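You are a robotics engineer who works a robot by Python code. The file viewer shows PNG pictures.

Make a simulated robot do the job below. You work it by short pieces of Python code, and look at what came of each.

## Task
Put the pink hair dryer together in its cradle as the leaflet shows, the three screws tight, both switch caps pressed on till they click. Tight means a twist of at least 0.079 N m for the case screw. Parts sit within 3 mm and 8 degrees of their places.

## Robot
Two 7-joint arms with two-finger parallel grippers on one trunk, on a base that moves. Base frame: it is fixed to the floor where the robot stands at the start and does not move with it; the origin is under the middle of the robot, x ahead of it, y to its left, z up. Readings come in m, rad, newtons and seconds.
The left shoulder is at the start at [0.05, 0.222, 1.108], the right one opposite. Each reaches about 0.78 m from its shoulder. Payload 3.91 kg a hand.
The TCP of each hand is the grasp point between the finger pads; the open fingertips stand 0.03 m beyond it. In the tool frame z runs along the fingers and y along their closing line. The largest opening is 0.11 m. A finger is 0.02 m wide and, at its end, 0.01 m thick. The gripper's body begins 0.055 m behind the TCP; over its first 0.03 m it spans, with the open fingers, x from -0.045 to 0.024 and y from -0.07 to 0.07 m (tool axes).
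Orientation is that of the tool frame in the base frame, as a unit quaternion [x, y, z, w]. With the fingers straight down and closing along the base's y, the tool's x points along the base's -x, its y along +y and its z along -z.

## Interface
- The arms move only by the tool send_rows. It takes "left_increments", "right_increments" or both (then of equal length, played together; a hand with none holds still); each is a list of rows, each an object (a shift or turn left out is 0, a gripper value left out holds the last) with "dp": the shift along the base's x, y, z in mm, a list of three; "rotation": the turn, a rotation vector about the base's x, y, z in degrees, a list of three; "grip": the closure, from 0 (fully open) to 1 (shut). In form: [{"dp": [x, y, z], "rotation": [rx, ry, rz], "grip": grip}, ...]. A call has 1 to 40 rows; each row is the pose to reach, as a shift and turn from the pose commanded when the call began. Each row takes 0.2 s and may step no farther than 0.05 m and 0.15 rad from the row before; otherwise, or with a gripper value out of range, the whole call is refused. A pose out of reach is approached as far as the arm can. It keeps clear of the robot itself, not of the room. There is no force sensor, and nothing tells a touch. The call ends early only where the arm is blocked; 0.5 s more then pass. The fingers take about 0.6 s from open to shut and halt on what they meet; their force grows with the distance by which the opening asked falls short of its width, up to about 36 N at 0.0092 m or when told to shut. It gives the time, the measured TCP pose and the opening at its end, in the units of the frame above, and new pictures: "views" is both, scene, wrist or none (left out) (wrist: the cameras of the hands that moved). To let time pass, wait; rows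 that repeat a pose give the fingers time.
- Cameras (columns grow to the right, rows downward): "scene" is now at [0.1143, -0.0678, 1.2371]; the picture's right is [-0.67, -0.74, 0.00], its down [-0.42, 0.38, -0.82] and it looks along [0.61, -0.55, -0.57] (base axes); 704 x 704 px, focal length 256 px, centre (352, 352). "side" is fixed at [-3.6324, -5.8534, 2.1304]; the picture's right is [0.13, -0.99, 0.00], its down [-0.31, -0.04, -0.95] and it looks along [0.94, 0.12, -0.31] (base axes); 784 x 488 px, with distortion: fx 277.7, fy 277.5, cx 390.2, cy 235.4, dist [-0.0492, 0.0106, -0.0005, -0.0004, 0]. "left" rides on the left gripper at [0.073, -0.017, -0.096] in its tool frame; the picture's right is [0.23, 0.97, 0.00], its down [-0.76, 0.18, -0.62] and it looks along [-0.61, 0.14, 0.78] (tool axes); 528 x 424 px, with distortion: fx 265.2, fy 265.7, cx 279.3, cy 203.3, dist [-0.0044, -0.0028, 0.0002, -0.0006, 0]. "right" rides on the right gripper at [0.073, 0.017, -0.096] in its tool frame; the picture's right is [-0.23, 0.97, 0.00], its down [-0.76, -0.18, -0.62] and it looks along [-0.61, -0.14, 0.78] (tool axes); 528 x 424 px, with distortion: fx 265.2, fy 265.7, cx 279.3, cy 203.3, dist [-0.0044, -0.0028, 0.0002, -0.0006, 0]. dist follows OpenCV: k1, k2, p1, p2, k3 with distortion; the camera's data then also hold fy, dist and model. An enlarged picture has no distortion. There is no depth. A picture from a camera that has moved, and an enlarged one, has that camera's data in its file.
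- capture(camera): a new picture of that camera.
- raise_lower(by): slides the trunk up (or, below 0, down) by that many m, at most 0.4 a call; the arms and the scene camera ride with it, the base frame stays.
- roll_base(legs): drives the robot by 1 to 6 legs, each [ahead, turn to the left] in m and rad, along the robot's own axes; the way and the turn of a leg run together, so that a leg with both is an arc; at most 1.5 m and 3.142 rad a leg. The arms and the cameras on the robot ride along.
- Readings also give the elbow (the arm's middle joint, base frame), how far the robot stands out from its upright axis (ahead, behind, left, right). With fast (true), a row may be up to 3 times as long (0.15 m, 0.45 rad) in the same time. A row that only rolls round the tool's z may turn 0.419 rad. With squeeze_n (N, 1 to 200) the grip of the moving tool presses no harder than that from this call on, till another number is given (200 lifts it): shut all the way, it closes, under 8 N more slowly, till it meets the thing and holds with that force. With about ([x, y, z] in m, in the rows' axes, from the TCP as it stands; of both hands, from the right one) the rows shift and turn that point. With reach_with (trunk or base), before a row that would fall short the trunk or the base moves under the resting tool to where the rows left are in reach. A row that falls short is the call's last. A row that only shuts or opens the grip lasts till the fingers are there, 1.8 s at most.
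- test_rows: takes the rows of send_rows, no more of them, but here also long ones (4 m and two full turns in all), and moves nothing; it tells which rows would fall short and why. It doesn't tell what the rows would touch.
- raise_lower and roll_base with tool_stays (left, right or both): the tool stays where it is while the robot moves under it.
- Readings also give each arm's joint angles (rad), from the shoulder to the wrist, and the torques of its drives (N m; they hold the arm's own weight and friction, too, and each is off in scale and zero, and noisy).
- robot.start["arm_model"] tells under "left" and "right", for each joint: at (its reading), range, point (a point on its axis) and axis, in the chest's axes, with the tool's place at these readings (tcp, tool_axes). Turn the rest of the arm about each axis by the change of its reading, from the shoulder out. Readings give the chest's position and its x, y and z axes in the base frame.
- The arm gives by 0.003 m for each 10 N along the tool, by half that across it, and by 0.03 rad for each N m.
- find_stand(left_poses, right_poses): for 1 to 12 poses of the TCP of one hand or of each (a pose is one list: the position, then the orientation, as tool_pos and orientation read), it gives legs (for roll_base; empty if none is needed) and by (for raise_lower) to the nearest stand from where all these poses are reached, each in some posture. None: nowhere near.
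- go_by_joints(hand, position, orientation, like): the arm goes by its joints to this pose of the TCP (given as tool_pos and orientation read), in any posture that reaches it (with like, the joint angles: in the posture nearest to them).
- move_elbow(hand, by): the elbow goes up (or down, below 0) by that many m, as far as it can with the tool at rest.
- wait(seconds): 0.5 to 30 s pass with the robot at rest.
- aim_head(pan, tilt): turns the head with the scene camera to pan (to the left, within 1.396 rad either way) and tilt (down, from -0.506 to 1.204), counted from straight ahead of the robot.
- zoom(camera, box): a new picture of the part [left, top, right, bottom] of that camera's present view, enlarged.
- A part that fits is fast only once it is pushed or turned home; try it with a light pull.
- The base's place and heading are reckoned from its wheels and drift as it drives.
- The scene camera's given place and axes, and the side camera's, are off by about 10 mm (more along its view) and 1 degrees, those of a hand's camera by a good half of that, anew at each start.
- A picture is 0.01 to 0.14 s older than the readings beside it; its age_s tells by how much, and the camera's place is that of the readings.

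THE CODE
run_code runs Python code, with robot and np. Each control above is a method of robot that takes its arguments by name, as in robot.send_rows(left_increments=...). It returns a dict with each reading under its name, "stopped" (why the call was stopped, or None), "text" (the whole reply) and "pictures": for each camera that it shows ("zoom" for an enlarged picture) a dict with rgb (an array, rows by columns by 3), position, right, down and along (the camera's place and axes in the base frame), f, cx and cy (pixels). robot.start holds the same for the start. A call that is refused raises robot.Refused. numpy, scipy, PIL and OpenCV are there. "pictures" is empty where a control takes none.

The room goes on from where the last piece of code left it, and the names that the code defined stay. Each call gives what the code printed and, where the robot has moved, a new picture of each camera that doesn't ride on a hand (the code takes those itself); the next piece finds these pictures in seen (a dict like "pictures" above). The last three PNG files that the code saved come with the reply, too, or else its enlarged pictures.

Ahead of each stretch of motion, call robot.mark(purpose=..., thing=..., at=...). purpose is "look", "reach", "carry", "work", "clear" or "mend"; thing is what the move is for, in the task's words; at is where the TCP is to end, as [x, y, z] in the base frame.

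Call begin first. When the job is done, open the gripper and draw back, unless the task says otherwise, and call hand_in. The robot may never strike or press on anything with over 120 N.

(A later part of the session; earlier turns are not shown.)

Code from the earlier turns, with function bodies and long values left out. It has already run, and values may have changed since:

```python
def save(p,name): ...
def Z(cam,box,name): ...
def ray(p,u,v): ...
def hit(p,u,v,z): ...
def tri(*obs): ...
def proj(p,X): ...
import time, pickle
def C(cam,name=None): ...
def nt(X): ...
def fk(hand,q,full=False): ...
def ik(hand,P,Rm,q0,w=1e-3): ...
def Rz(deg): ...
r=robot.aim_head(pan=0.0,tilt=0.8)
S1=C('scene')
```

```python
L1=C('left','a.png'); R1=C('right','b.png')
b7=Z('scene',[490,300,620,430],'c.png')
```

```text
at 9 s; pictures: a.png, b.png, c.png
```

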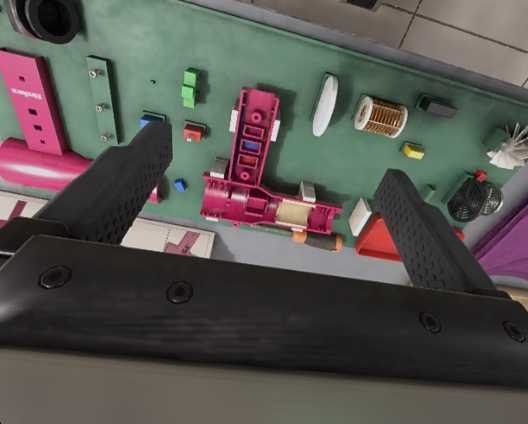

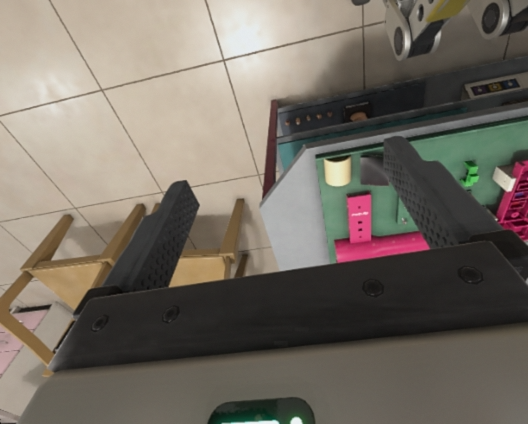

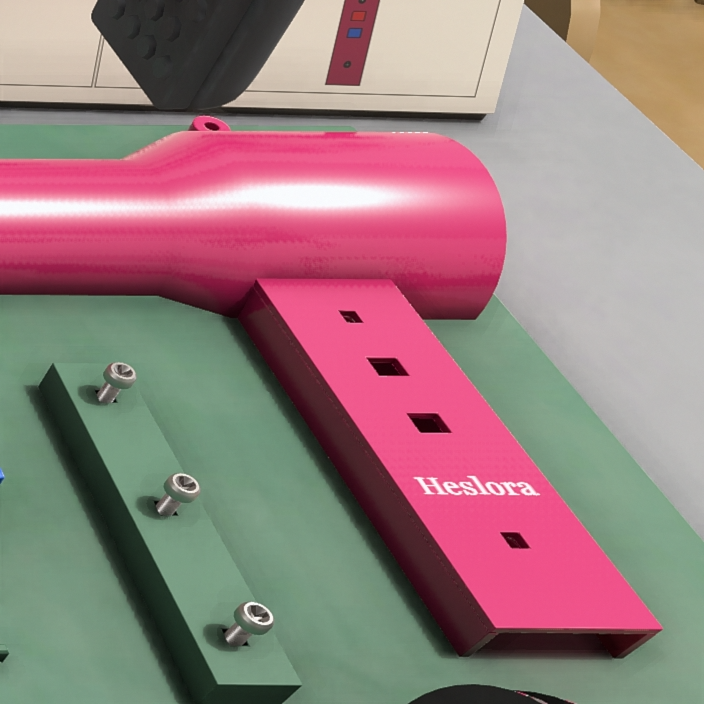

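```python
lib=r'''
import numpy as np, cv2, pickle
from PIL import Image, ImageDraw
from scipy.spatial.transform import Rotation as Rot
from scipy.optimize import least_squares
PSI=-0.396; OW=np.array([0.1676,-0.3459,0.0])
RW=Rot.from_euler('z',PSI).as_matrix()   # work -> base
def toW(X): return (np.asarray(X,float)-OW)@RW
def toB(X): return np.asarray(X,float)@RW.T+OW
def orth(M):
    U,_,V=np.linalg.svd(M); return U@V
def mk(p,cam,r=None,grp=1):
    R=orth(RW.T@np.stack([p['right'],p['down'],p['along']],1))
    d=dict(rgb=p['rgb'],pos=toW(p['position']),R=R,f=p['f'],fy=p.get('fy',p['f']),cx=p['cx'],cy=p['cy'],dist=p.get('dist'),cam=cam,grp=grp)
    return d
def pose(im,cal=None):
    cal=cal or CAL
    c=cal[im['cam']]
    R=im['R']@Rot.from_rotvec(c[:3]).as_matrix(); p=im['pos']+im['R']@c[3:6]
    if im['grp']==0:
        o=cal['odo']; Q=Rot.from_euler('z',o[2]).as_matrix(); R=Q@R; p=Q@p+np.array([o[0],o[1],0])
    if 'adj' in im:
        p=p+im['adj'][3:6]; R=Rot.from_rotvec(im['adj'][:3]).as_matrix()@R
    return p,R
def G(i): return IM[i] if isinstance(i,str) else i
def PJ(im,X,cal=None):
    im=G(im);p,R=pose(im,cal); Y=(np.asarray(X,float)-p)@R
    x=Y[...,0]/Y[...,2];y=Y[...,1]/Y[...,2]
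    if im['dist'] is not None:
        k1,k2,p1,p2,k3=im['dist'];r2=x*x+y*y;c=1+k1*r2+k2*r2**2+k3*r2**3
        x,y=x*c+2*p1*x*y+p2*(r2+2*x*x),y*c+p1*(r2+2*y*y)+2*p2*x*y
    return np.stack([im['cx']+im['f']*x,im['cy']+im['fy']*y],-1)
def RAY(im,u,v,cal=None):
    im=G(im);p,R=pose(im,cal)
    x=(u-im['cx'])/im['f'];y=(v-im['cy'])/im['fy']
    if im['dist'] is not None:
        x,y=cv2.undistortPoints(np.array([[[u,v]]],float),np.array([[im['f'],0,im['cx']],[0,im['fy'],im['cy']],[0,0,1]]),np.array(im['dist'],float))[0,0]
    d=R@np.array([x,y,1.]); return p,d/np.linalg.norm(d)
def HIT(im,u,v,val,ax=2):
    o,d=RAY(im,u,v); return o+d*(val-o[ax])/d[ax]
def TRI(*obs):
    A=np.zeros((3,3));b=np.zeros(3);rs=[]
    for p,u,v in obs:
        o,d=RAY(p,u,v);M=np.eye(3)-np.outer(d,d);A+=M;b+=M@o;rs.append((o,M))
    X=np.linalg.solve(A,b)
    return X,[round(1000*float(np.linalg.norm(M@(X-o))),2) for o,M in rs]
def cap(cam,name,out=None):
    r=robot.capture(camera=cam); IM[name]=mk(r['pictures'][cam],cam)
    if out: Image.fromarray(IM[name]['rgb']).save(out)
    return IM[name]
def zm(cam,box,name,out=None):
    r=robot.zoom(camera=cam,box=[int(round(b)) for b in box]); IM[name]=mk(r['pictures']['zoom'],cam)
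    if out: Image.fromarray(IM[name]['rgb']).save(out)
    return IM[name]
def zat(cam,X,size,name,out=None):
    im=cap(cam,'_tmp'); u,v=PJ(im,X); H,Wd=im['rgb'].shape[:2]
    d=np.linalg.norm(np.asarray(X)-im['pos']); w=max(size/d*im['f'],Wd/6.0); w=min(w,Wd); hh=w*H/Wd
    l=np.clip(u-w/2,0,Wd-w);t=np.clip(v-hh/2,0,H-hh)
    return zm(cam,[l,t,l+w,t+hh],name,out)
'''
open('lib.py','w').write(lib)
IM={}; CAL={'scene':np.zeros(6),'left':np.zeros(6),'right':np.zeros(6),'side':np.zeros(6),'odo':np.zeros(3)}
exec(lib)
for n in 'z1 z2 z3 z5 z6 S0'.split(): IM[n]=mk(eval(n),'scene',grp=0)
for n in 'zr1 zr2 R0'.split(): IM[n]=mk(eval(n),'right',grp=0)
for n in 'zl1 L0'.split(): IM[n]=mk(eval(n),'left',grp=0)
for n in 'S1 a1 a2 a3 b1 b2 b3 b4 b5 b6 b7'.split(): IM[n]=mk(eval(n),'scene')
IM['L1']=mk(L1,'left');IM['R1']=mk(R1,'right')
zm('left',[190,160,290,240],'l1a','a.png')
zm('left',[270,170,380,258],'l1b','b.png')
zm('left',[200,80,310,168],'l1c','c.png')
print(r.keys())
```

```text
dict_keys(['stopped', 'text', 'time_s', 'left_tool_pos', 'left_orientation', 'left_width', 'left_joint angles', 'left_joint torques', 'left_elbow', 'right_tool_pos', 'right_orientation', 'right_width', 'right_joint angles', 'right_joint torques', 'right_elbow', 'trunk travel left (down, up)', 'robot x, y, heading', 'stands out', 'chest position', 'chest axes', 'head pan, tilt', 'pictures'])
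at 9 s; pictures: a.png, b.png, c.png
```

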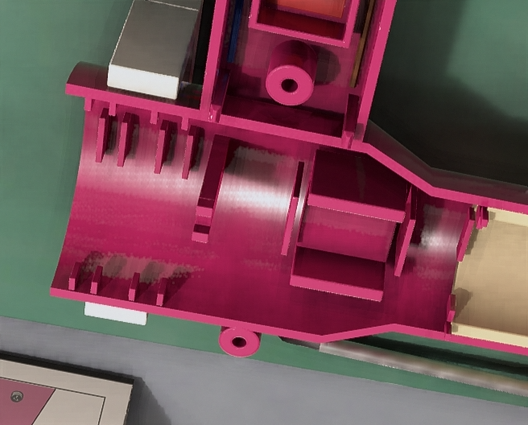

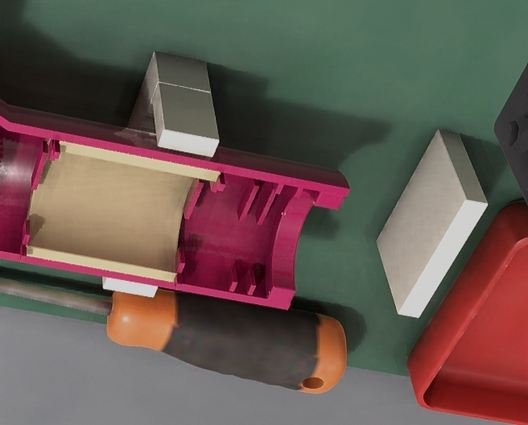

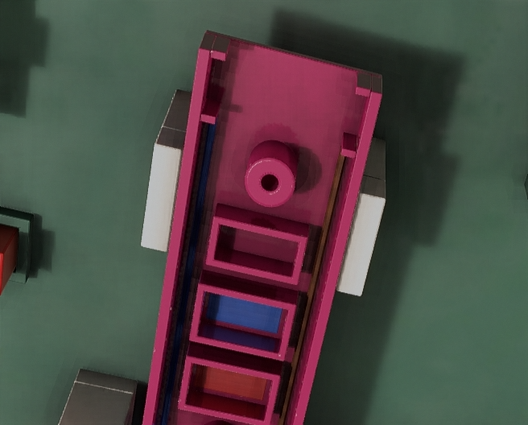

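```python
zm('left',[418,120,528,235],'l1d','a.png')
zm('left',[345,80,465,176],'l1e','b.png')
zm('left',[70,50,220,170],'l1f','c.png');
```

```text
at 9 s; pictures: a.png, b.png, c.png
```

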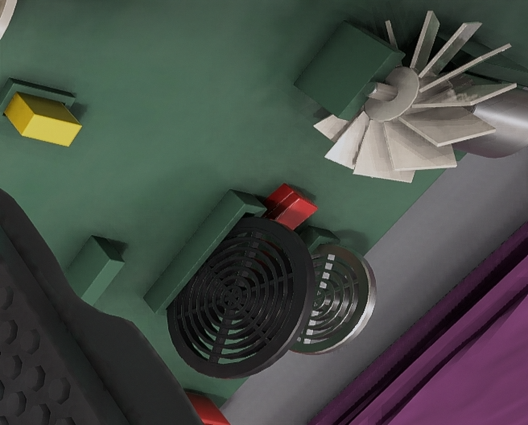

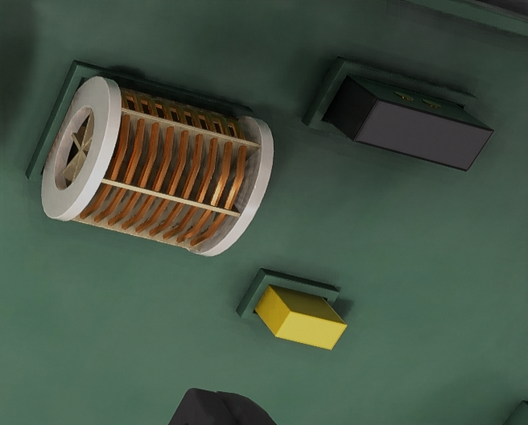

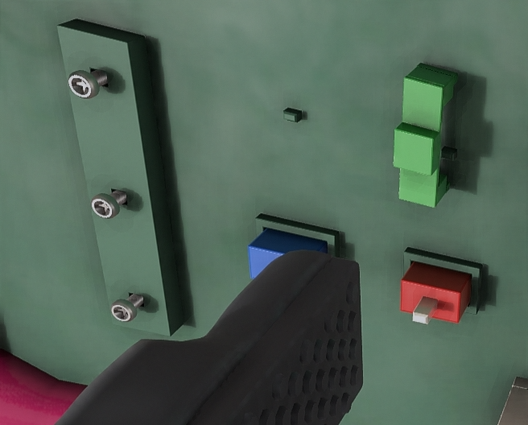

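```python
zm('right',[305,135,405,215],'r1a','a.png')
zm('right',[325,180,435,268],'r1b','b.png')
zm('right',[428,145,528,225],'r1c','c.png');
```

```text
at 9 s; pictures: a.png, b.png, c.png
```

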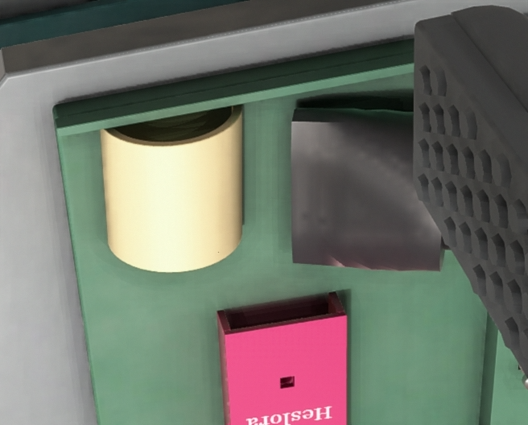

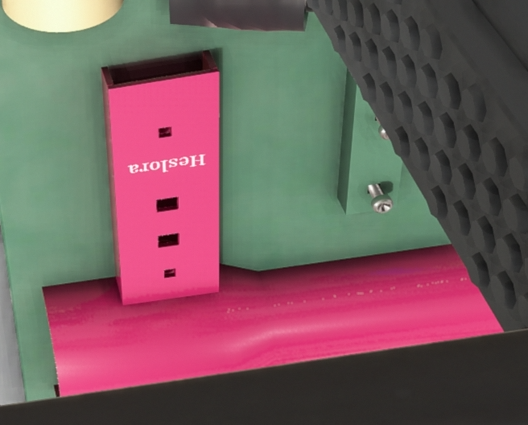

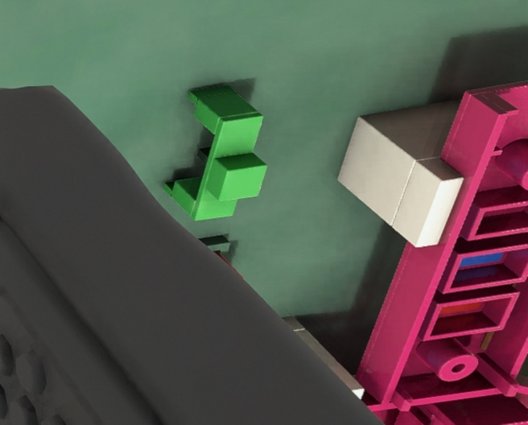

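```python
OBS={}
def ob(name,*l):
    OBS.setdefault(name,{})
    for i,u,v in l: OBS[name][i]=(u,v)
ob('boss1',('b2',302,264),('l1a',289,85),('z6',530,237),('r1c',459,368),('b1',692,384))
ob('boss2',('b2',342,542),('l1c',270,183),('z6',617,328),('zr2',93,305),('z3',137,337))
ob('ear',('b2',270,34),('b1',661,155),('l1a',239,342),('z6',450,152))
ob('rear_near',('b2',509,230),('l1a',68,84))
ob('rear_far',('b2',460,48),('l1a',52,294),('z6',561,142))
ob('front_near',('b1',118,319),('l1b',349,189))
ob('front_far',('b1',146,186),('l1b',290,309),('z6',152,214))
ob('sup_nl',('b4',310,58),('l1b',487,203))
ob('sup_nr',('b4',328,58),('l1b',469,199))
ob('scr1',('b5',507,263),('l1f',123,312),('r1b',384,205),('b7',120,373),('z3',318,261),('zr1',311,373))
ob('scr2',('b5',576,387),('l1f',104,207),('b7',183,485),('z3',353,287),('zr1',313,334))
ob('scr3',('b5',656,533),('l1f',82,85),('b7',256,614),('z3',392,314),('zr1',315,292))
ob('uh1',('b7',351,316),('r1b',169,273))
ob('uh2',('b7',388,367),('r1b',168,240),('b6',76,35))
ob('uh3',('b7',429,423),('r1b',167,204),('b6',110,82))
ob('uh4',('b7',515,540),('r1b',165,132),('b6',182,180),('r1a',287,382),('z3',466,282))
ob('y_fl',('b4',149,298),('l1e',332,350),('z5',613,416));ob('y_fr',('b4',210,298),('l1e',274,335),('z5',667,407));ob('y_nr',('b4',204,322),('l1e',290,311));ob('y_nl',('b4',141,322),('l1e',347,325))
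ob('t_fl',('b4',62,481),('l1e',467,171),('z6',42,578));ob('t_fr',('b4',191,482),('l1e',354,140),('z6',150,556));ob('t_nr',('b4',179,523),('l1e',378,99));ob('t_nl',('b4',46,522),('l1e',494,129))
ob('redstem',('b5',126,324),('l1f',421,320),('zr1',473,379),('z3',205,290),('b2',625,385))
ob('peg',('b5',369,569),('l1f',291,117),('z3',310,354),('zr1',408,284))
ob('dg',('b3',527,158),('l1d',234,297))
ob('sg',('b3',365,190),('l1d',328,298))
ob('shaft',('b3',375,509),('l1d',374,90),('zl1',208,253))
PTS={}
def BA(verbose=True,extra=None):
    names=[n for n in OBS if len(OBS[n])>=2]
    X0=np.array([PTS[n] if n in PTS else TRI(*[(i,*uv) for i,uv in OBS[n].items()])[0] for n in names])
    def unpack(x): return {'scene':x[0:6],'left':x[6:12],'right':x[12:18],'side':np.zeros(6),'odo':x[18:21]},x[21:].reshape(-1,3)
    byim={}
    for k,n in enumerate(names):
        for i,uv in OBS[n].items(): byim.setdefault(i,[]).append((k,uv))
    def f(x):
        cal,X=unpack(x);res=[]
        for i,l in byim.items():
            idx=[k for k,_ in l]; uv=np.array([u for _,u in l],float); im=IM[i]
            d=np.linalg.norm(X[idx]-im['pos'],axis=1)[:,None]
            sig=np.sqrt(1.5**2+(im['f']*0.0003/d)**2)*(2 if im['grp']==0 else 1)
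            res.append(((PJ(im,X[idx],cal)-uv)/sig).ravel())
        res+=[cal['scene'][:3]/.012,cal['scene'][3:]/.008,cal['left'][:3]/.007,cal['left'][3:]/.004,cal['right'][:3]/.007,cal['right'][3:]/.004,cal['odo']/.02]
        if extra: res.append(extra(cal,dict(zip(names,X))))
        return np.concatenate(res)
    x0=np.r_[CAL['scene'],CAL['left'],CAL['right'],CAL['odo'],X0.ravel()]
    s=least_squares(f,x0,loss='soft_l1',x_scale=0.001)
    cal,X=unpack(s.x)
    CAL.update({k:v.copy() for k,v in cal.items()}); PTS.update(dict(zip(names,X)))
    cov=np.linalg.inv(s.jac.T@s.jac); sd=np.sqrt(np.diag(cov))
    for j,k in enumerate(['scene','left','right']): print(k,np.degrees(cal[k][:3]).round(2),(cal[k][3:]*1e3).round(1),'sd',np.degrees(sd[6*j:6*j+3]).round(2),(sd[6*j+3:6*j+6]*1e3).round(1))
    print('odo',cal['odo'],'rms',np.sqrt(np.mean(s.fun**2)))
    if verbose:
        for k,n in enumerate(names):
            print(n,(X[k]*1e3).round(1),(sd[21+3*k:24+3*k]*1e3).round(1),{i:round(float(np.linalg.norm(PJ(i,X[k])-uv)),1) for i,uv in OBS[n].items()})
BA()
```

```text
scene [ 0.11 -0.28  0.35] [-4.1  5.8  5.4] sd [0.2  0.3  0.25] [3.7 3.6 3.4]
left [-0.22  0.11  0.23] [-0.5  1.6  1.8] sd [0.28 0.29 0.26] [3.1 3.4 3.6]
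right [ 0.18  0.2  -0.15] [ 0.8 -1.8 -5.8] sd [0.33 0.37 0.25] [3.9 3.6 4. ]
odo [-0.0035 -0.0122 -0.0043] rms 0.3545367008341687
boss1 [427.7 -66.5 888.3] [5.7 2.9 6.7] {'b2': 0.3, 'l1a': 0.9, 'z6': 0.7, 'r1c': 0.2, 'b1': 1.0}
boss2 [335.6 -65.1 889.2] [4.1 2.7 6.5] {'b2': 0.5, 'l1c': 0.4, 'z6': 0.6, 'zr2': 1.9, 'z3': 0.9}
ear [529.5 -67.9 889.6] [7.3 3.3 6.7] {'b2': 0.5, 'b1': 0.1, 'l1a': 0.6, 'z6': 1.6}
rear_near [ 441.  -127.9  888.2] [6.1 3.  7. ] {'b2': 0.8, 'l1a': 0.8}
rear_far [ 521.1 -128.6  890.2] [7.3 3.2 6.8] {'b2': 0.5, 'l1a': 0.5, 'z6': 1.5}
front_near [455.3 100.9 888.7] [6.1 4.5 7. ] {'b1': 0.2, 'l1b': 0.2}
front_far [513.2  99.9 891.1] [6.8 4.6 6.7] {'b1': 0.6, 'l1b': 0.5, 'z6': 1.2}
sup_nl [455.6 154.8 881.8] [6.2 5.3 7.3] {'b4': 0.2, 'l1b': 0.2}
sup_nr [454.3 146.8 883.2] [6.2 5.2 7.2] {'b4': 0.0, 'l1b': 0.0}
scr1 [ 425.  -275.5  863.8] [5.4 3.5 6.2] {'b5': 0.5, 'l1f': 0.2, 'r1b': 0.3, 'b7': 0.6, 'z3': 0.2, 'zr1': 0.4}
scr2 [ 380.4 -275.   863.7] [5.2 4.1 6.9] {'b5': 1.0, 'l1f': 0.4, 'b7': 0.5, 'z3': 0.7, 'zr1': 1.2}
scr3 [ 335.5 -274.3  863.9] [4.5 4.  6.9] {'b5': 0.9, 'l1f': 0.5, 'b7': 1.0, 'z3': 0.3, 'zr1': 2.3}
uh1 [ 456.6 -372.2  856. ] [6.  4.4 6.1] {'b7': 0.0, 'r1b': 0.0}
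uh2 [ 433.5 -371.9  856. ] [5.7 4.3 6.1] {'b7': 0.4, 'r1b': 0.2, 'b6': 0.3}
uh3 [ 409.7 -371.5  855.9] [5.4 4.3 6. ] {'b7': 0.2, 'r1b': 0.1, 'b6': 0.1}
uh4 [ 365.2 -370.8  856. ] [4.8 4.1 5.9] {'b7': 0.4, 'r1b': 0.1, 'b6': 0.1, 'r1a': 0.2, 'z3': 1.1}
y_fl [352.  193.1 865.4] [4.4 5.2 7. ] {'b4': 0.7, 'l1e': 0.5, 'z5': 0.9}
y_fr [351.9 171.1 864.5] [4.4 5.  7. ] {'b4': 2.0, 'l1e': 1.5, 'z5': 0.8}
y_nr [341.6 170.4 865.7] [4.5 5.1 7.3] {'b4': 0.5, 'l1e': 0.5}
y_nl [342.4 193.2 864.7] [4.5 5.4 7.3] {'b4': 0.3, 'l1e': 0.3}
t_fl [284.3 198.4 866.6] [3.7 5.2 6.9] {'b4': 0.4, 'l1e': 0.3, 'z6': 1.0}
t_fr [283.6 157.7 866.7] [3.7 4.7 6.9] {'b4': 0.6, 'l1e': 0.5, 'z6': 2.0}
t_nr [270.4 157.  868. ] [3.6 4.8 7.2] {'b4': 0.3, 'l1e': 0.3}
t_nl [270.8 197.8 867.5] [3.7 5.3 7.2] {'b4': 0.9, 'l1e': 0.9}
redstem [ 392.5 -151.6  877.6] [5.2 3.  6.8] {'b5': 0.7, 'l1f': 2.2, 'zr1': 1.6, 'z3': 0.7, 'b2': 1.1}
peg [ 337.1 -210.1  843.3] [4.4 3.3 7.2] {'b5': 0.5, 'l1f': 0.5, 'z3': 0.8, 'zr1': 1.4}
dg [397.3 295.3 882. ] [5.5 7.1 7.3] {'b3': 0.4, 'l1d': 0.5}
sg [385.6 332.7 883.9] [5.7 7.8 7.5] {'b3': 1.3, 'l1d': 3.4}
shaft [297.8 286.1 876.8] [4.3 6.2 6.8] {'b3': 1.2, 'l1d': 1.2, 'zl1': 2.8}
at 9 s; pictures: none, as the robot has not moved
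```

```python
lib2=r'''
from scipy.spatial.transform import Slerp
R_DOWN=np.diag([-1.,1,-1])
def Rz(d): return Rot.from_euler('z',d,degrees=True).as_matrix()
def Ry(d): return Rot.from_euler('y',d,degrees=True).as_matrix()
def Rx(d): return Rot.from_euler('x',d,degrees=True).as_matrix()
def upd(r):
    if 'left_tool_pos' not in r: return
    for h in ('left','right'):
        ST[h]=dict(p=toW(r[h+'_tool_pos']),R=RW.T@Rot.from_quat(r[h+'_orientation']).as_matrix(),w=r[h+'_width'],q=np.array(r[h+'_joint angles']),tq=np.array(r[h+'_joint torques']),el=toW(r[h+'_elbow']))
    ST['chest']=toW(r['chest position']); ST['t']=r['time_s']; ST['chestR']=RW.T@np.array(r['chest axes']).T
def show(h):
    s=ST[h];c=CMD[h]
    print(h,'t',ST['t'],'p',(s['p']*1e3).round(1),'err',((s['p']-c['p'])*1e3).round(1),'rerr',np.degrees(Rot.from_matrix(s['R']@c['R'].T).as_rotvec()).round(2),'w',round(s['w']*1e3,1),'q',s['q'].round(2),'chest',(ST['chest']*1e3).round(1))
def plan(h,wps,v=0.18,wv=0.55,blend=0.02,n=None,start=None):
    # wps: list of (p,R,width); returns sampled poses, eased, corners rounded
    c=start or CMD[h]; P=[c['p']];Rs=[c['R']];Wd=[c['w']]
    for w in wps:
        w=list(w)+[None]*(3-len(w)) if isinstance(w,tuple) else [w,None,None]
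        P.append(np.asarray(w[0],float) if w[0] is not None else P[-1]);Rs.append(w[1] if w[1] is not None else Rs[-1]);Wd.append(w[2] if w[2] is not None else Wd[-1])
    P=np.array(P);rs=Rot.from_matrix(Rs)
    seg=[max(np.linalg.norm(P[i+1]-P[i])/v,(rs[i+1]*rs[i].inv()).magnitude()/wv,abs(Wd[i+1]-Wd[i])/0.15,1e-4) for i in range(len(P)-1)]
    T=np.r_[0,np.cumsum(seg)];N=600;t=np.linspace(0,T[-1],N)
    pp=np.stack([np.interp(t,T,P[:,k]) for k in range(3)],1)
    if len(P)>2 and blend>0:
        k=int(min(blend/v/T[-1]*N,N/4))
        if k>0:
            e=np.r_[2*pp[0]-pp[k:0:-1],pp,2*pp[-1]-pp[-2:-k-2:-1]]
            pp=np.stack([np.convolve(e[:,j],np.ones(2*k+1)/(2*k+1),'valid') for j in range(3)],1)
    if n is None: n=max(1,int(np.ceil((T[-1]+min(0.4,T[-1]))/0.2)))
    a=min(0.5,2.0/n); u=np.arange(1,n+1)/n; vm=1/(1-a)
    s=np.where(u<a,vm*u*u/(2*a),np.where(u>1-a,1-vm*(1-u)**2/(2*a),vm*(u-a/2)))
    ts=np.clip(s*T[-1],0,T[-1]); sl=Slerp(T,rs)
    return [dict(p=np.array([np.interp(x,t,pp[:,k]) for k in range(3)]),R=sl(x).as_matrix(),w=float(np.interp(x,T,Wd))) for x in ts]
def rows(h,path):
    c=CMD[h];out=[]
    for s in path:
        out.append({'dp':[float(x) for x in RW@(s['p']-c['p'])*1e3],'rotation':[float(x) for x in np.degrees(RW@Rot.from_matrix(s['R']@c['R'].T).as_rotvec())],'grip':float(np.clip(1-s['w']/0.11,0,1))})
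    return out
def play(paths,quiet=False,**kw):
    n=max(len(p) for p in paths.values())
    paths={h:p+[p[-1]]*(n-len(p)) for h,p in paths.items()}
    for i in range(0,n,40):
        r=robot.send_rows(**{h+'_increments':rows(h,p[i:i+40]) for h,p in paths.items()},**kw)
        upd(r); LOG.append(r['text'])
        for h,p in paths.items(): CMD[h]=dict(p[min(i+39,n-1)])
        if r['stopped']:
            print('STOPPED',r['text']); 
            for h in paths: show(h)
            raise RuntimeError('stopped')
    ex=[l for l in r['text'].split('\n') if l.split(':')[0] not in robot.start]
    if ex: print('EXTRA',ex)
    if not quiet:
        for h in paths: show(h)
    return r
def go(h,*wps,v=0.18,wv=0.55,blend=0.02,n=None,quiet=False,**kw):
    return play({h:plan(h,wps,v,wv,blend,n)},quiet=quiet,**kw)
def test(h,*wps,**kw):
    p=plan(h,wps,**kw)
    if len(p)>40: p=[p[int(i)] for i in np.linspace(0,len(p)-1,40)]
    r=robot.test_rows(**{h+'_increments':rows(h,p)}); print(r['text']); return r
def grip(h,w,**kw):
    s=dict(CMD[h]);s['w']=w; return play({h:[s]},**kw)
def mark(purpose,thing,p): robot.mark(purpose=purpose,thing=thing,at=[float(x) for x in toB(p)])
def V(*a): return np.array(a,float)/1e3
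'''
open('lib2.py','w').write(lib2)
ST={};LOG=[]
exec(lib2)
upd(r)
CMD={h:dict(p=ST[h]['p'].copy(),R=ST[h]['R'].copy(),w=0.11) for h in ('left','right')}
show('left');show('right')
print(Rot.from_matrix(ST['left']['R']@R_DOWN.T).as_rotvec())
RK=Rz(-0.8)@R_DOWN
test('left',(V(386,333,1000),RK,0.03),(V(386,333,920),RK,0.02))
```

```text
left t 8.7 p [ 275.6  -48.7 1127.9] err [0. 0. 0.] rerr [0. 0. 0.] w 110.0 q [ 2.18  0.11 -1.43  1.73 -0.94  1.66 -1.45] chest [   0.     0.  1107.3]
right t 8.7 p [  54.5 -477.8 1196.5] err [0. 0. 0.] rerr [0. 0. 0.] w 110.3 q [2.5  0.01 1.   1.87 0.53 1.63 0.93] chest [   0.     0.  1107.3]
[-0.002  -0.0004  0.0016]
every row is in reach
at 9 s; pictures: scene, side
```

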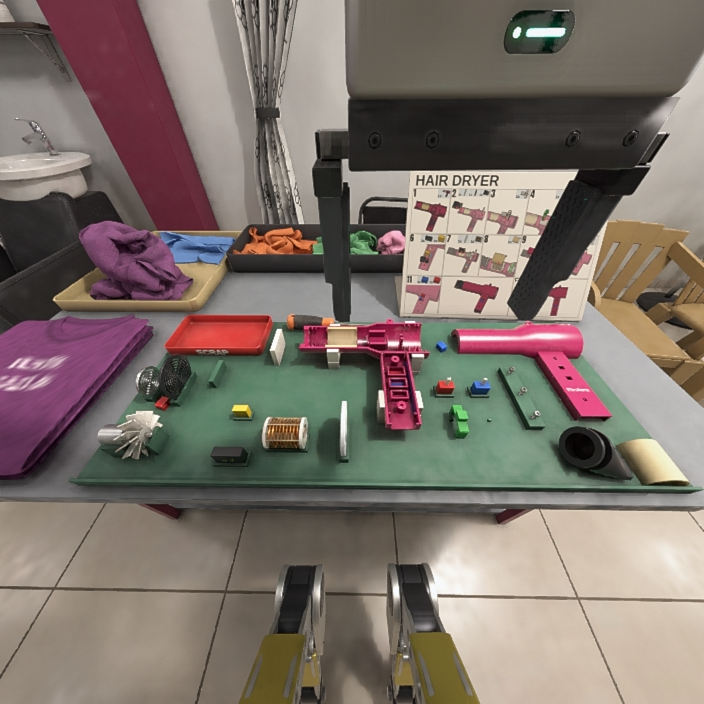

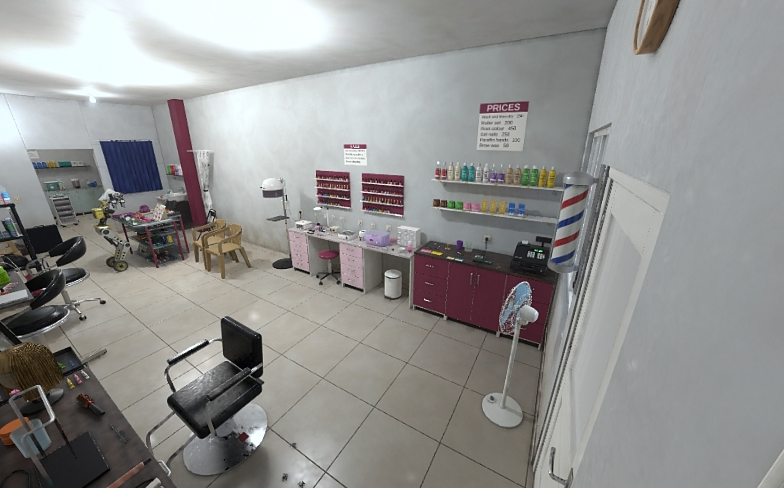

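```python
def toolpose(im):
    # nominal camera-in-tool, from readings at rest
    im=G(im); T=CAMT[im['cam']]; R=im['R']@T[1].T; return im['pos']-R@T[0],R
CAMT={}
for hnd,i in (('left','L1'),('right','R1')):
    s=ST[hnd]; CAMT[hnd]=(s['R'].T@(IM[i]['pos']-s['p']), s['R'].T@IM[i]['R']); print(CAMT[hnd])
zm('left',[90,105,210,201],'lfA0','a.png'); zm('left',[350,158,470,254],'lfB0','b.png');
```

```text
(array([ 0.0737, -0.0171, -0.0972]), array([[ 0.2259, -0.7619, -0.607 ],
       [ 0.9741,  0.1768,  0.1407],
       [ 0.0001, -0.6231,  0.7822]]))
(array([ 0.0722,  0.0164, -0.0962]), array([[-0.224 , -0.762 , -0.6076],
       [ 0.9746, -0.1761, -0.1385],
       [-0.0015, -0.6232,  0.7821]]))
at 9 s; pictures: a.png, b.png
```

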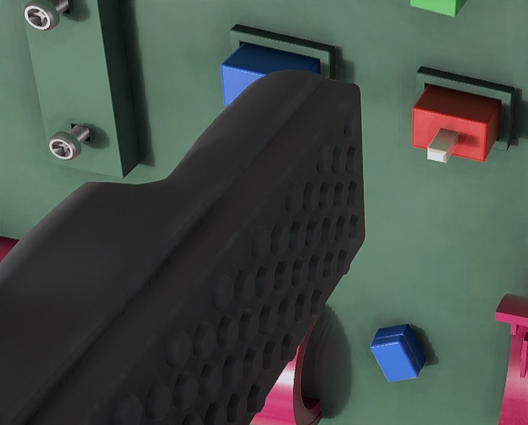

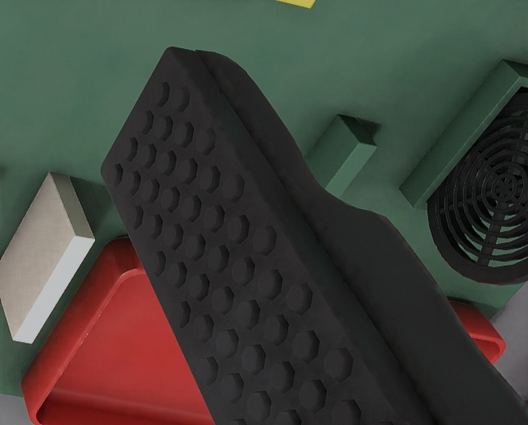

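```python
def nomT(sg):
    rt=np.array([0.225*sg,0.9744,0]);al=np.array([-0.6073,0.1402*sg,0.782]); 
    return (np.array([0.073,-0.017*sg,-0.096]),orth(np.stack([rt,np.cross(al,rt),al],1)))
CAMT={'left':nomT(1),'right':nomT(-1)}
print(CAMT)
def fuse(im,s):
    T=CAMT[im['cam']]
    p2=s['p']+s['R']@T[0];R2=s['R']@T[1]
    im['dpose']=(np.round((im['pos']-p2)*1e3,2),np.round(np.degrees(Rot.from_matrix(im['R']@R2.T).as_rotvec()),3))
    im['pos']=(im['pos']+p2)/2; im['R']=orth(im['R']+R2); im['w']=s['w']
for n,im in IM.items():
    if im['cam'] in CAMT and im['grp']==1: fuse(im,ST[im['cam']]); im['stop']=im['cam']+'_0'
    elif im['cam']=='scene' and im['grp']==1: im['stop']='scene_0'
def _store(r,key,cam,name,out):
    upd(r); im=mk(r['pictures'][key],cam); im['stop']=cam+'_%d'%len(LOG)
    if cam in CAMT: fuse(im,ST[cam]); im['cmd']=dict(CMD[cam])
    IM[name]=im
    if out: Image.fromarray(im['rgb']).save(out)
    return im
def cap(cam,name,out=None): return _store(robot.capture(camera=cam),cam,cam,name,out)
def zm(cam,box,name,out=None): return _store(robot.zoom(camera=cam,box=[int(round(b)) for b in box]),'zoom',cam,name,out)
rr=robot.capture(camera='left'); print(rr.keys(), rr['text'])
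mark('reach','small silver grille',V(386,333,920))
go('left',(V(385,60,1020),RK,0.07))
im=cap('left','L2','a.png'); print(im['dpose'])
```

```text
{'left': (array([ 0.073, -0.017, -0.096]), array([[ 0.225 , -0.762 , -0.6073],
       [ 0.9744,  0.1759,  0.1402],
       [ 0.    , -0.6233,  0.782 ]])), 'right': (array([ 0.073,  0.017, -0.096]), array([[-0.225 , -0.762 , -0.6073],
       [ 0.9744, -0.1759, -0.1402],
       [-0.    , -0.6233,  0.782 ]]))}
dict_keys(['stopped', 'text', 'taken', 'pictures']) taken
EXTRA ["left joints allow a turn about the tool's z of: [1.222, -5.411]"]
left t 11.0 p [ 385.3   60.5 1018.8] err [ 0.3  0.5 -1.2] rerr [ 0.11  0.02 -0.05] w 70.3 q [ 1.92  0.46 -1.64  1.84 -1.25  1.57 -1.78] chest [   0.7    1.3 1109.8]
(array([ 0.91, -0.47,  0.4 ]), array([ 0.036, -0.107,  0.15 ]))
at 11 s; pictures: scene, side, a.png
```

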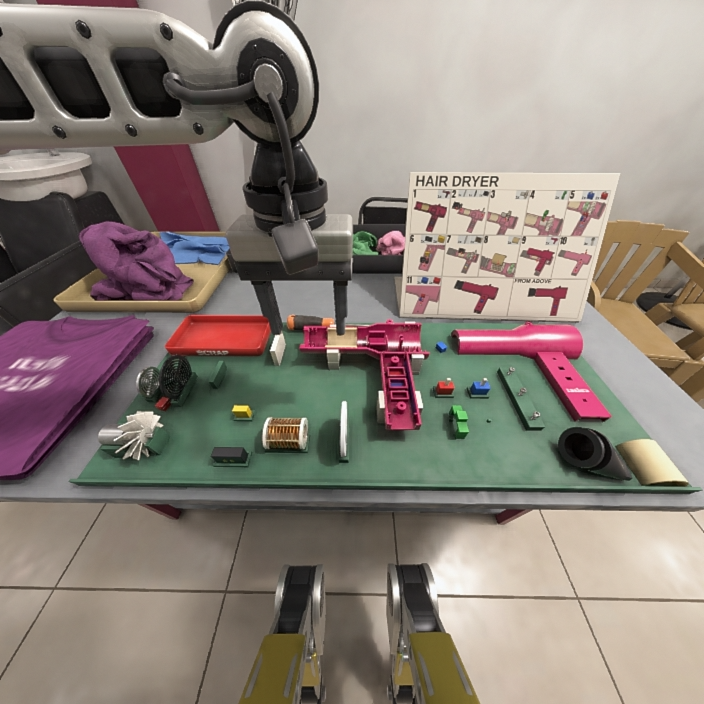

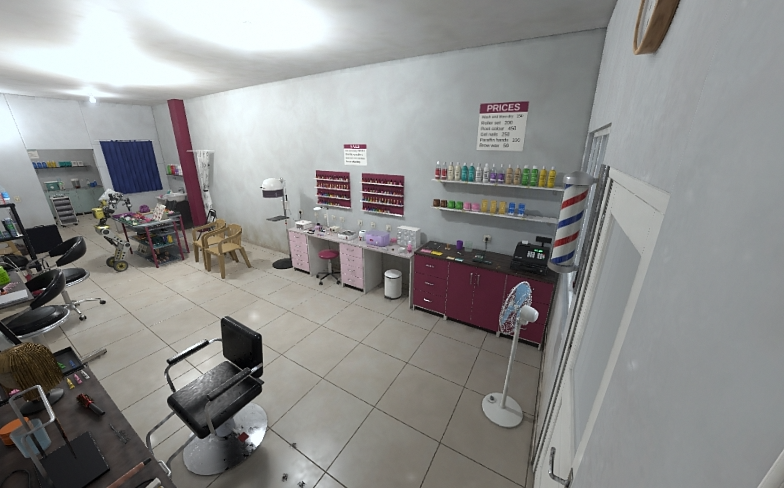

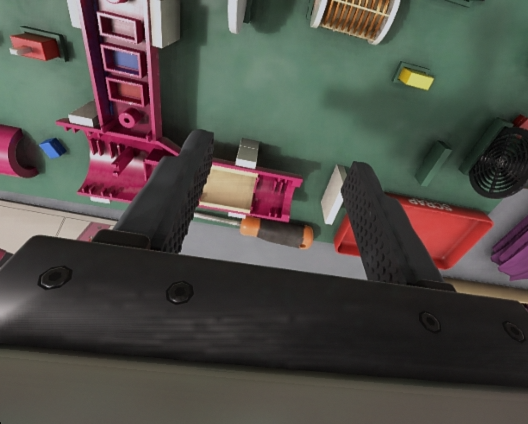

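```python
zm('scene',[500,165,617,282],'a4','a.png'); zm('scene',[490,215,607,332],'a5','b.png')
zm('left',[205,135,320,227],'l2a','c.png');
```

```text
at 11 s; pictures: a.png, b.png, c.png
```

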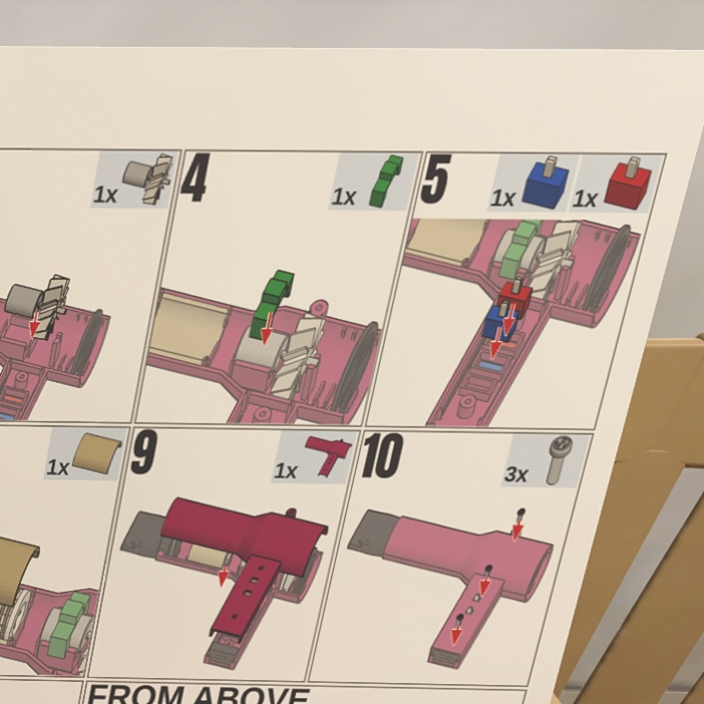

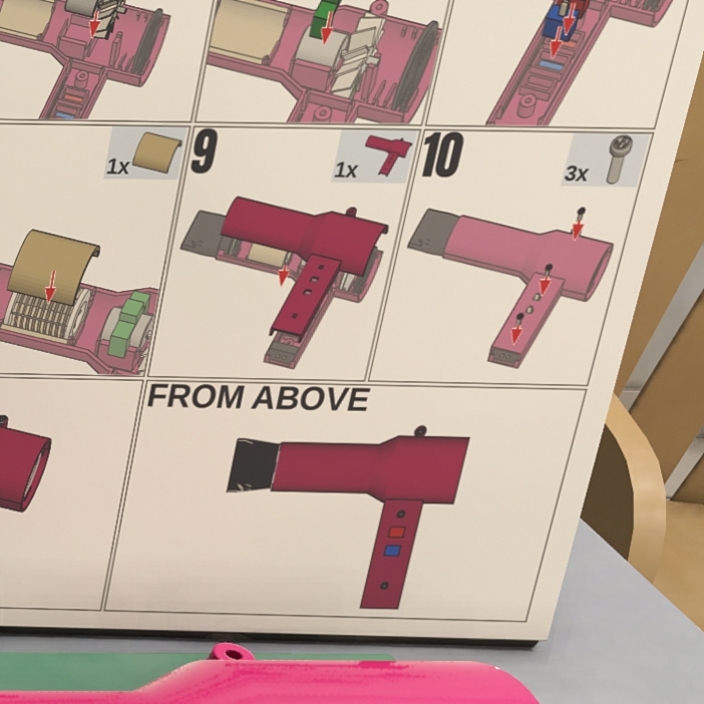

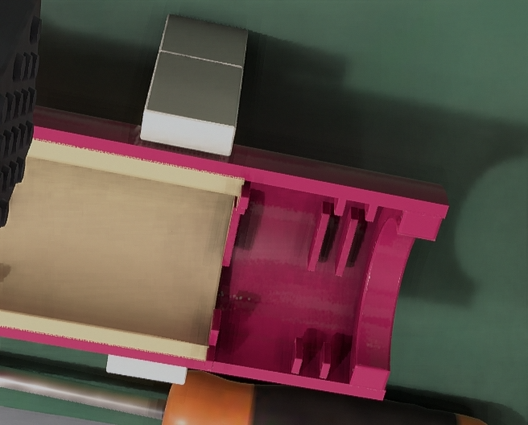

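```python
zm('left',[35,95,175,207],'l2b','a.png'); zm('left',[5,0,165,128],'l2c','b.png'); zm('left',[388,50,528,205],'l2d','c.png');
```

```text
at 11 s; pictures: a.png, b.png, c.png
```

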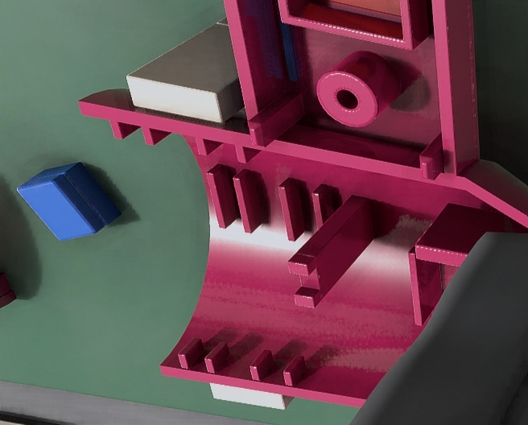

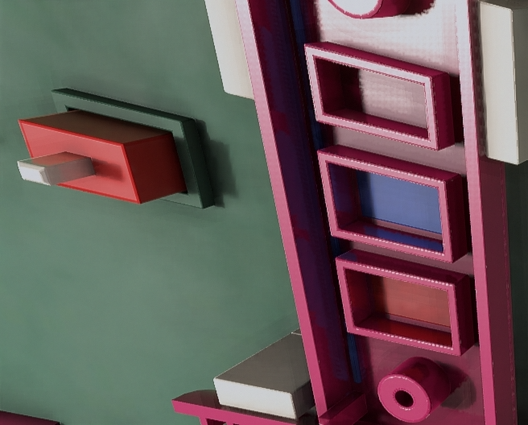

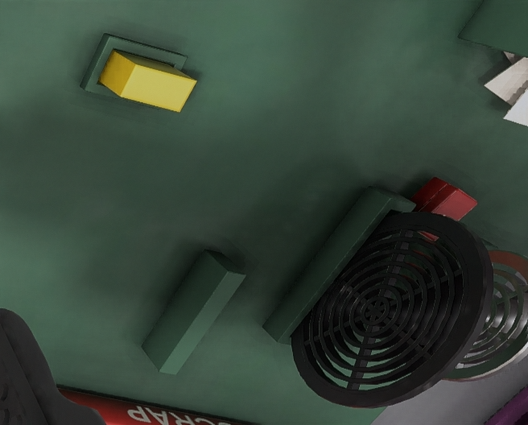

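```python
zm('left',[130,115,250,211],'lfA1','a.png'); zm('left',[310,150,430,246],'lfB1','b.png'); zm('left',[215,0,415,160],'l2e','c.png');
```

```text
at 11 s; pictures: a.png, b.png, c.png
```

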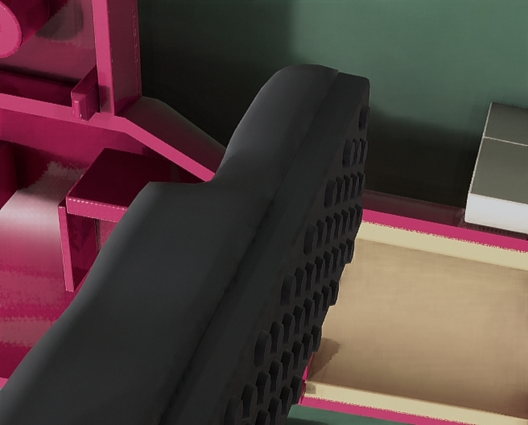

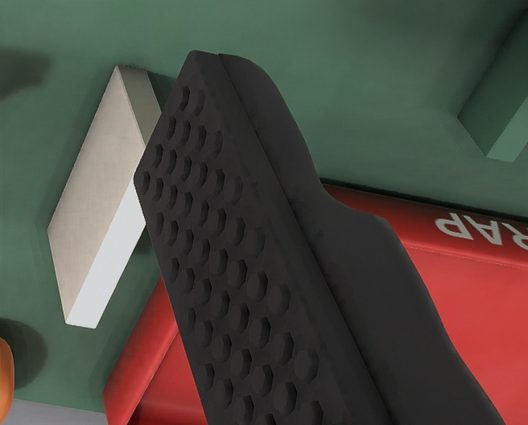

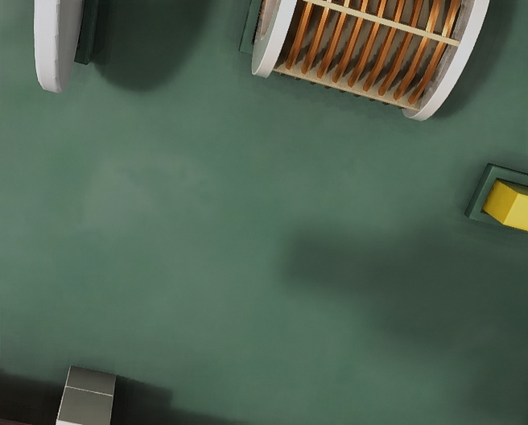

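```python
ob('front_near',('l2a',448,206));ob('front_far',('l2a',385,400))
ob('boss1',('l2b',346,99),('l2c',403,398));ob('rear_near',('l2b',79,102),('l2c',173,400));ob('rear_far',('l2b',161,376))
ob('redstem',('l2c',31,174))
ob('y_fl',('l2d',179,112));ob('y_fr',('l2d',122,96));ob('y_nr',('l2d',136,64));ob('y_nl',('l2d',197,81))
ob('dg',('l2d',375,314));ob('sup_nl',('lfB1',160,148)) if 0 else None
ob('sup_fl',('l1b',418,318),('lfB1',96,328));ob('sup_fr',('l1b',399,313),('lfB1',66,324))
ob('post_nl',('b1',283,343),('l1b',218,141),('l2a',235,126));ob('post_nr',('b1',351,343),('l1b',162,128),('l2a',145,111))
ob('rp_fl',('b2',257,309),('l1c',275,424),('l2c',461,355)) if 0 else None
ob('yp_nl',('b2',273,492),('l1c',307,237),('l2c',439,76));ob('yp_nr',('b2',384,492),('l1c',214,218),('l2c',303,45))
ob('bp_nl',('b2',262,428),('l1c',295,305),('l2c',453,181));ob('bp_nr',('b2',377,428),('l1c',199,284),('l2c',317,150))
FING={'left':[('lfA0',1,-1,359,85),('lfA0',-1,-1,365,238),('lfB0',1,1,168,47),('lfB0',-1,1,101,170),('lfA1',1,-1,369,78),('lfA1',-1,-1,362,222),('lfB1',1,1,192,50),('lfB1',-1,1,134,175)],'right':[]}
SC0=(IM['S1']['pos'].copy(),IM['S1']['R'].copy())
ADJ={}; FG=np.array([0.01,0,0.03])
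def pose(im,cal=None):
    cal=cal or CAL
    c=cal[im['cam']]; p0,R0=im['pos'],im['R']
    if im['cam']=='scene' and im['grp']==1: p0,R0=SC0
    a=cal.get('adj',ADJ).get(im.get('stop'))
    if a is not None:
        Q=Rot.from_rotvec(a[:3]).as_matrix(); R0=Q@R0; p0=p0+a[3:]
    R=R0@Rot.from_rotvec(c[:3]).as_matrix(); p=p0+R0@c[3:6]
    if im['grp']==0:
        o=cal['odo']; Q=Rot.from_euler('z',o[2]).as_matrix(); R=Q@R; p=Q@p+np.array([o[0],o[1],0])
    return p,R
def toolpose(im,cal=None):
    im=G(im);cal=cal or CAL; p0,R0=im['pos'],im['R']
    a=cal.get('adj',ADJ).get(im.get('stop'))
    if a is not None: R0=Rot.from_rotvec(a[:3]).as_matrix()@R0; p0=p0+a[3:]
    T=CAMT[im['cam']]; R=R0@T[1].T; return p0-R@T[0],R
from scipy.sparse import lil_matrix
def BA(verbose=None):
    global FG
    names=[n for n in OBS if len(OBS[n])>=2]
    X0=np.array([PTS[n] if n in PTS else TRI(*[(i,*uv) for i,uv in OBS[n].items()])[0] for n in names])
    byim={}
    for k,n in enumerate(names):
        for i,uv in OBS[n].items(): byim.setdefault(i,[]).append((k,uv))
    stops=sorted({IM[i]['stop'] for i in byim if IM[i]['cam']!='scene' and IM[i]['grp']==1})
    n0=24+6*len(stops)
    def unpack(x): return {'scene':x[0:6],'left':x[6:12],'right':x[12:18],'side':np.zeros(6),'odo':x[18:21],'adj':{s:x[24+6*j:30+6*j] for j,s in enumerate(stops)}},x[21:24],x[n0:].reshape(-1,3)
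    pre={i:([k for k,_ in l],np.array([u for _,u in l],float)) for i,l in byim.items()}
    def f(x):
        cal,fg,X=unpack(x);res=[]
        for i,(idx,uv) in pre.items():
            im=IM[i]; d=np.linalg.norm(X0[idx]-im['pos'],axis=1)[:,None]
            sig=np.sqrt(1.0**2+(im['f']*0.00012/d)**2)*(2 if im['grp']==0 else 1)
            res.append(((PJ(im,X[idx],cal)-uv)/sig).ravel())
        for hd in FING:
            for i,sx,sy,u,v in FING[hd]:
                p,R=toolpose(i,cal); res.append((PJ(i,p+R@np.array([sx*fg[0],sy*(IM[i]['w']/2+fg[1]),fg[2]]),cal)-(u,v))/3)
        res+=[cal['scene'][:3]/.012,cal['scene'][3:]/.008,cal['left'][:3]/.007,cal['left'][3:]/.004,cal['right'][:3]/.007,cal['right'][3:]/.004,cal['odo']/.02,(fg-[.01,0,.03])/[.001,.0007,.0007]]
        res.append((x[24:n0].reshape(-1,6)/[.0012,.0012,.0012,.0004,.0004,.0004]).ravel())
        return np.concatenate(res)
    x0=np.r_[CAL['scene'],CAL['left'],CAL['right'],CAL['odo'],FG,np.array([ADJ.get(s,np.zeros(6)) for s in stops]).ravel(),X0.ravel()]
    s=least_squares(f,x0,loss='soft_l1',x_scale=0.001,max_nfev=25)
    cal,FG,X=unpack(s.x); ADJ.update(cal.pop('adj'))
    CAL.update({k:v.copy() for k,v in cal.items()}); PTS.update(dict(zip(names,X)))
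    cov=np.linalg.inv(s.jac.T@s.jac); sd=np.sqrt(np.diag(cov))
    for j,k in enumerate(['scene','left','right']): print(k,np.degrees(cal[k][:3]).round(2),(cal[k][3:]*1e3).round(1),'sd',np.degrees(sd[6*j:6*j+3]).round(2),(sd[6*j+3:6*j+6]*1e3).round(1))
    print('odo',cal['odo'],'fg',FG*1e3,'rms',np.sqrt(np.mean(s.fun**2)))
    print({s:np.r_[np.degrees(ADJ[s][:3]).round(2),(ADJ[s][3:]*1e3).round(1)].tolist() for s in stops[-4:]})
    for k,n in enumerate(names):
        e={i:round(float(np.linalg.norm(PJ(i,X[k])-uv)),1) for i,uv in OBS[n].items()}
        if verbose is True or (verbose and n in verbose) or max(e.values())>4:
            print(n,(X[k]*1e3).round(1),(sd[n0+3*k:n0+3+3*k]*1e3).round(1),{i:v for i,v in e.items() if v>2})
t0=time.time();BA(True);print(time.time()-t0)
```

```text
scene [ 0.19 -0.18  0.47] [-3.7  8.3 10.2] sd [0.12 0.17 0.12] [1.1 1.1 1.6]
left [-0.08 -0.01  0.34] [-1.5  0.8  6.6] sd [0.18 0.17 0.11] [0.5 0.7 1.7]
right [ 0.35 -0.06 -0.03] [-3.4 -1.8 -6.4] sd [0.3  0.26 0.14] [3.5 3.3 2.5]
odo [-0.0077 -0.0076 -0.0042] fg [ 9.432   0.717  29.9028] rms 0.8800621477754432
{'left_0': [-0.05, -0.11, -0.03, 0.1, 0.1, 0.1], 'left_1': [0.06, 0.06, 0.04, -0.1, -0.1, -0.0], 'right_0': [0.02, 0.02, -0.0, -0.1, 0.0, -0.0]}
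boss1 [432.1 -68.3 881. ] [1.2 0.7 2. ] {}
boss2 [339.8 -66.6 880.8] [1.2 0.6 2.2] {}
ear [535.6 -70.  881.5] [2.3 0.9 2.5] {'z6': 2.1}
rear_near [ 446.  -130.4  880.3] [1.4 0.9 2.1] {}
rear_far [ 528.2 -131.6  881.2] [1.8 1.  2.2] {}
front_near [461.5 100.7 880.1] [1.6 1.  2.4] {}
front_far [520.2  99.7 882.6] [2.  1.  2.3] {}
sup_nl [462.5 155.5 872.6] [2.2 1.5 2.8] {}
sup_nr [461.  147.4 874.1] [2.1 1.4 2.8] {}
scr1 [ 429.4 -279.5  855.4] [1.6 1.2 2.2] {}
scr2 [ 384.8 -279.5  854.6] [1.7 1.6 2.7] {}
scr3 [ 339.4 -278.6  854.7] [1.5 1.6 2.7] {}
uh1 [ 461.4 -377.8  847.1] [1.9 1.6 2.4] {}
uh2 [ 438.  -377.3  847.1] [1.8 1.6 2.4] {}
uh3 [ 413.9 -376.8  847.1] [1.8 1.6 2.3] {}
uh4 [ 368.8 -375.8  847.2] [1.6 1.5 2.3] {}
y_fl [357.8 194.6 855.6] [1.2 1.1 2.3] {}
y_fr [357.1 172.4 855.7] [1.2 1.1 2.2] {'l1e': 2.4}
y_nr [347.2 171.9 856. ] [1.2 1.1 2.2] {}
y_nl [347.8 194.7 855.3] [1.2 1.2 2.3] {}
t_fl [289.2 200.3 857. ] [1.2 1.2 2.3] {}
t_fr [288.3 159.  857.3] [1.1 1.1 2.3] {}
t_nr [275.  158.6 858.2] [1.2 1.3 2.7] {}
t_nl [275.6 200.1 857.4] [1.2 1.5 2.7] {}
redstem [ 396.7 -154.2  869.9] [1.3 0.9 2.2] {'l1f': 2.7, 'b2': 2.2}
peg [ 341.1 -213.4  834.1] [1.4 1.2 2.7] {}
dg [407.4 302.3 868.3] [1.6 1.7 2.4] {'l1d': 2.8}
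sg [393.  337.4 873.2] [2.3 3.1 3.3] {'l1d': 3.1}
shaft [303.7 290.4 865.8] [1.5 1.7 2.7] {}
sup_fl [523.3 155.3 871.7] [3.9 2.4 4.5] {}
sup_fr [520.  145.  875.3] [3.6 2.1 4.2] {}
post_nl [451.7  50.3 879.1] [1.5 0.8 2.3] {}
post_nr [452.7  30.7 877.6] [1.4 0.7 2.2] {}
yp_nl [354.8 -52.2 876.5] [1.1 0.7 2.2] {'b2': 8.1, 'l1c': 5.0}
yp_nr [354.7 -79.8 878.2] [1.1 0.6 2.1] {'b2': 3.6}
bp_nl [376.  -51.6 876.3] [1.2 0.7 2.2] {'b2': 4.8, 'l1c': 5.4}
bp_nr [375.5 -81.3 877.6] [1.1 0.7 2.1] {'b2': 2.6}
8.35858941078186
at 11 s; pictures: none, as the robot has not moved
```

```python
for n in ('yp_nl','yp_nr','bp_nl','bp_nr'): OBS[n].pop('b2')
RK=Rz(-1.0)@R_DOWN
go('left',(V(393,337,975),RK,0.04))
im=cap('left','L3','a.png'); print(im['dpose'])
zat('left',V(398,322,875),0.12,'l3a','b.png')
zm('left',[200,0,400,160],'l3b','c.png');
```

```text
EXTRA ["left joints allow a turn about the tool's z of: [0.524, -5.411]"]
left t 13.7 p [393.3 337.4 974.5] err [ 0.3  0.4 -0.5] rerr [-0.2  -0.16  0.15] w 40.5 q [ 1.88  1.26 -1.74  1.93 -1.44  1.65 -2.49] chest [   0.4    1.1 1109.5]
(array([0.42, 0.08, 0.24]), array([-0.097,  0.079,  0.019]))
at 14 s; pictures: scene, side, a.png, b.png, c.png
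```

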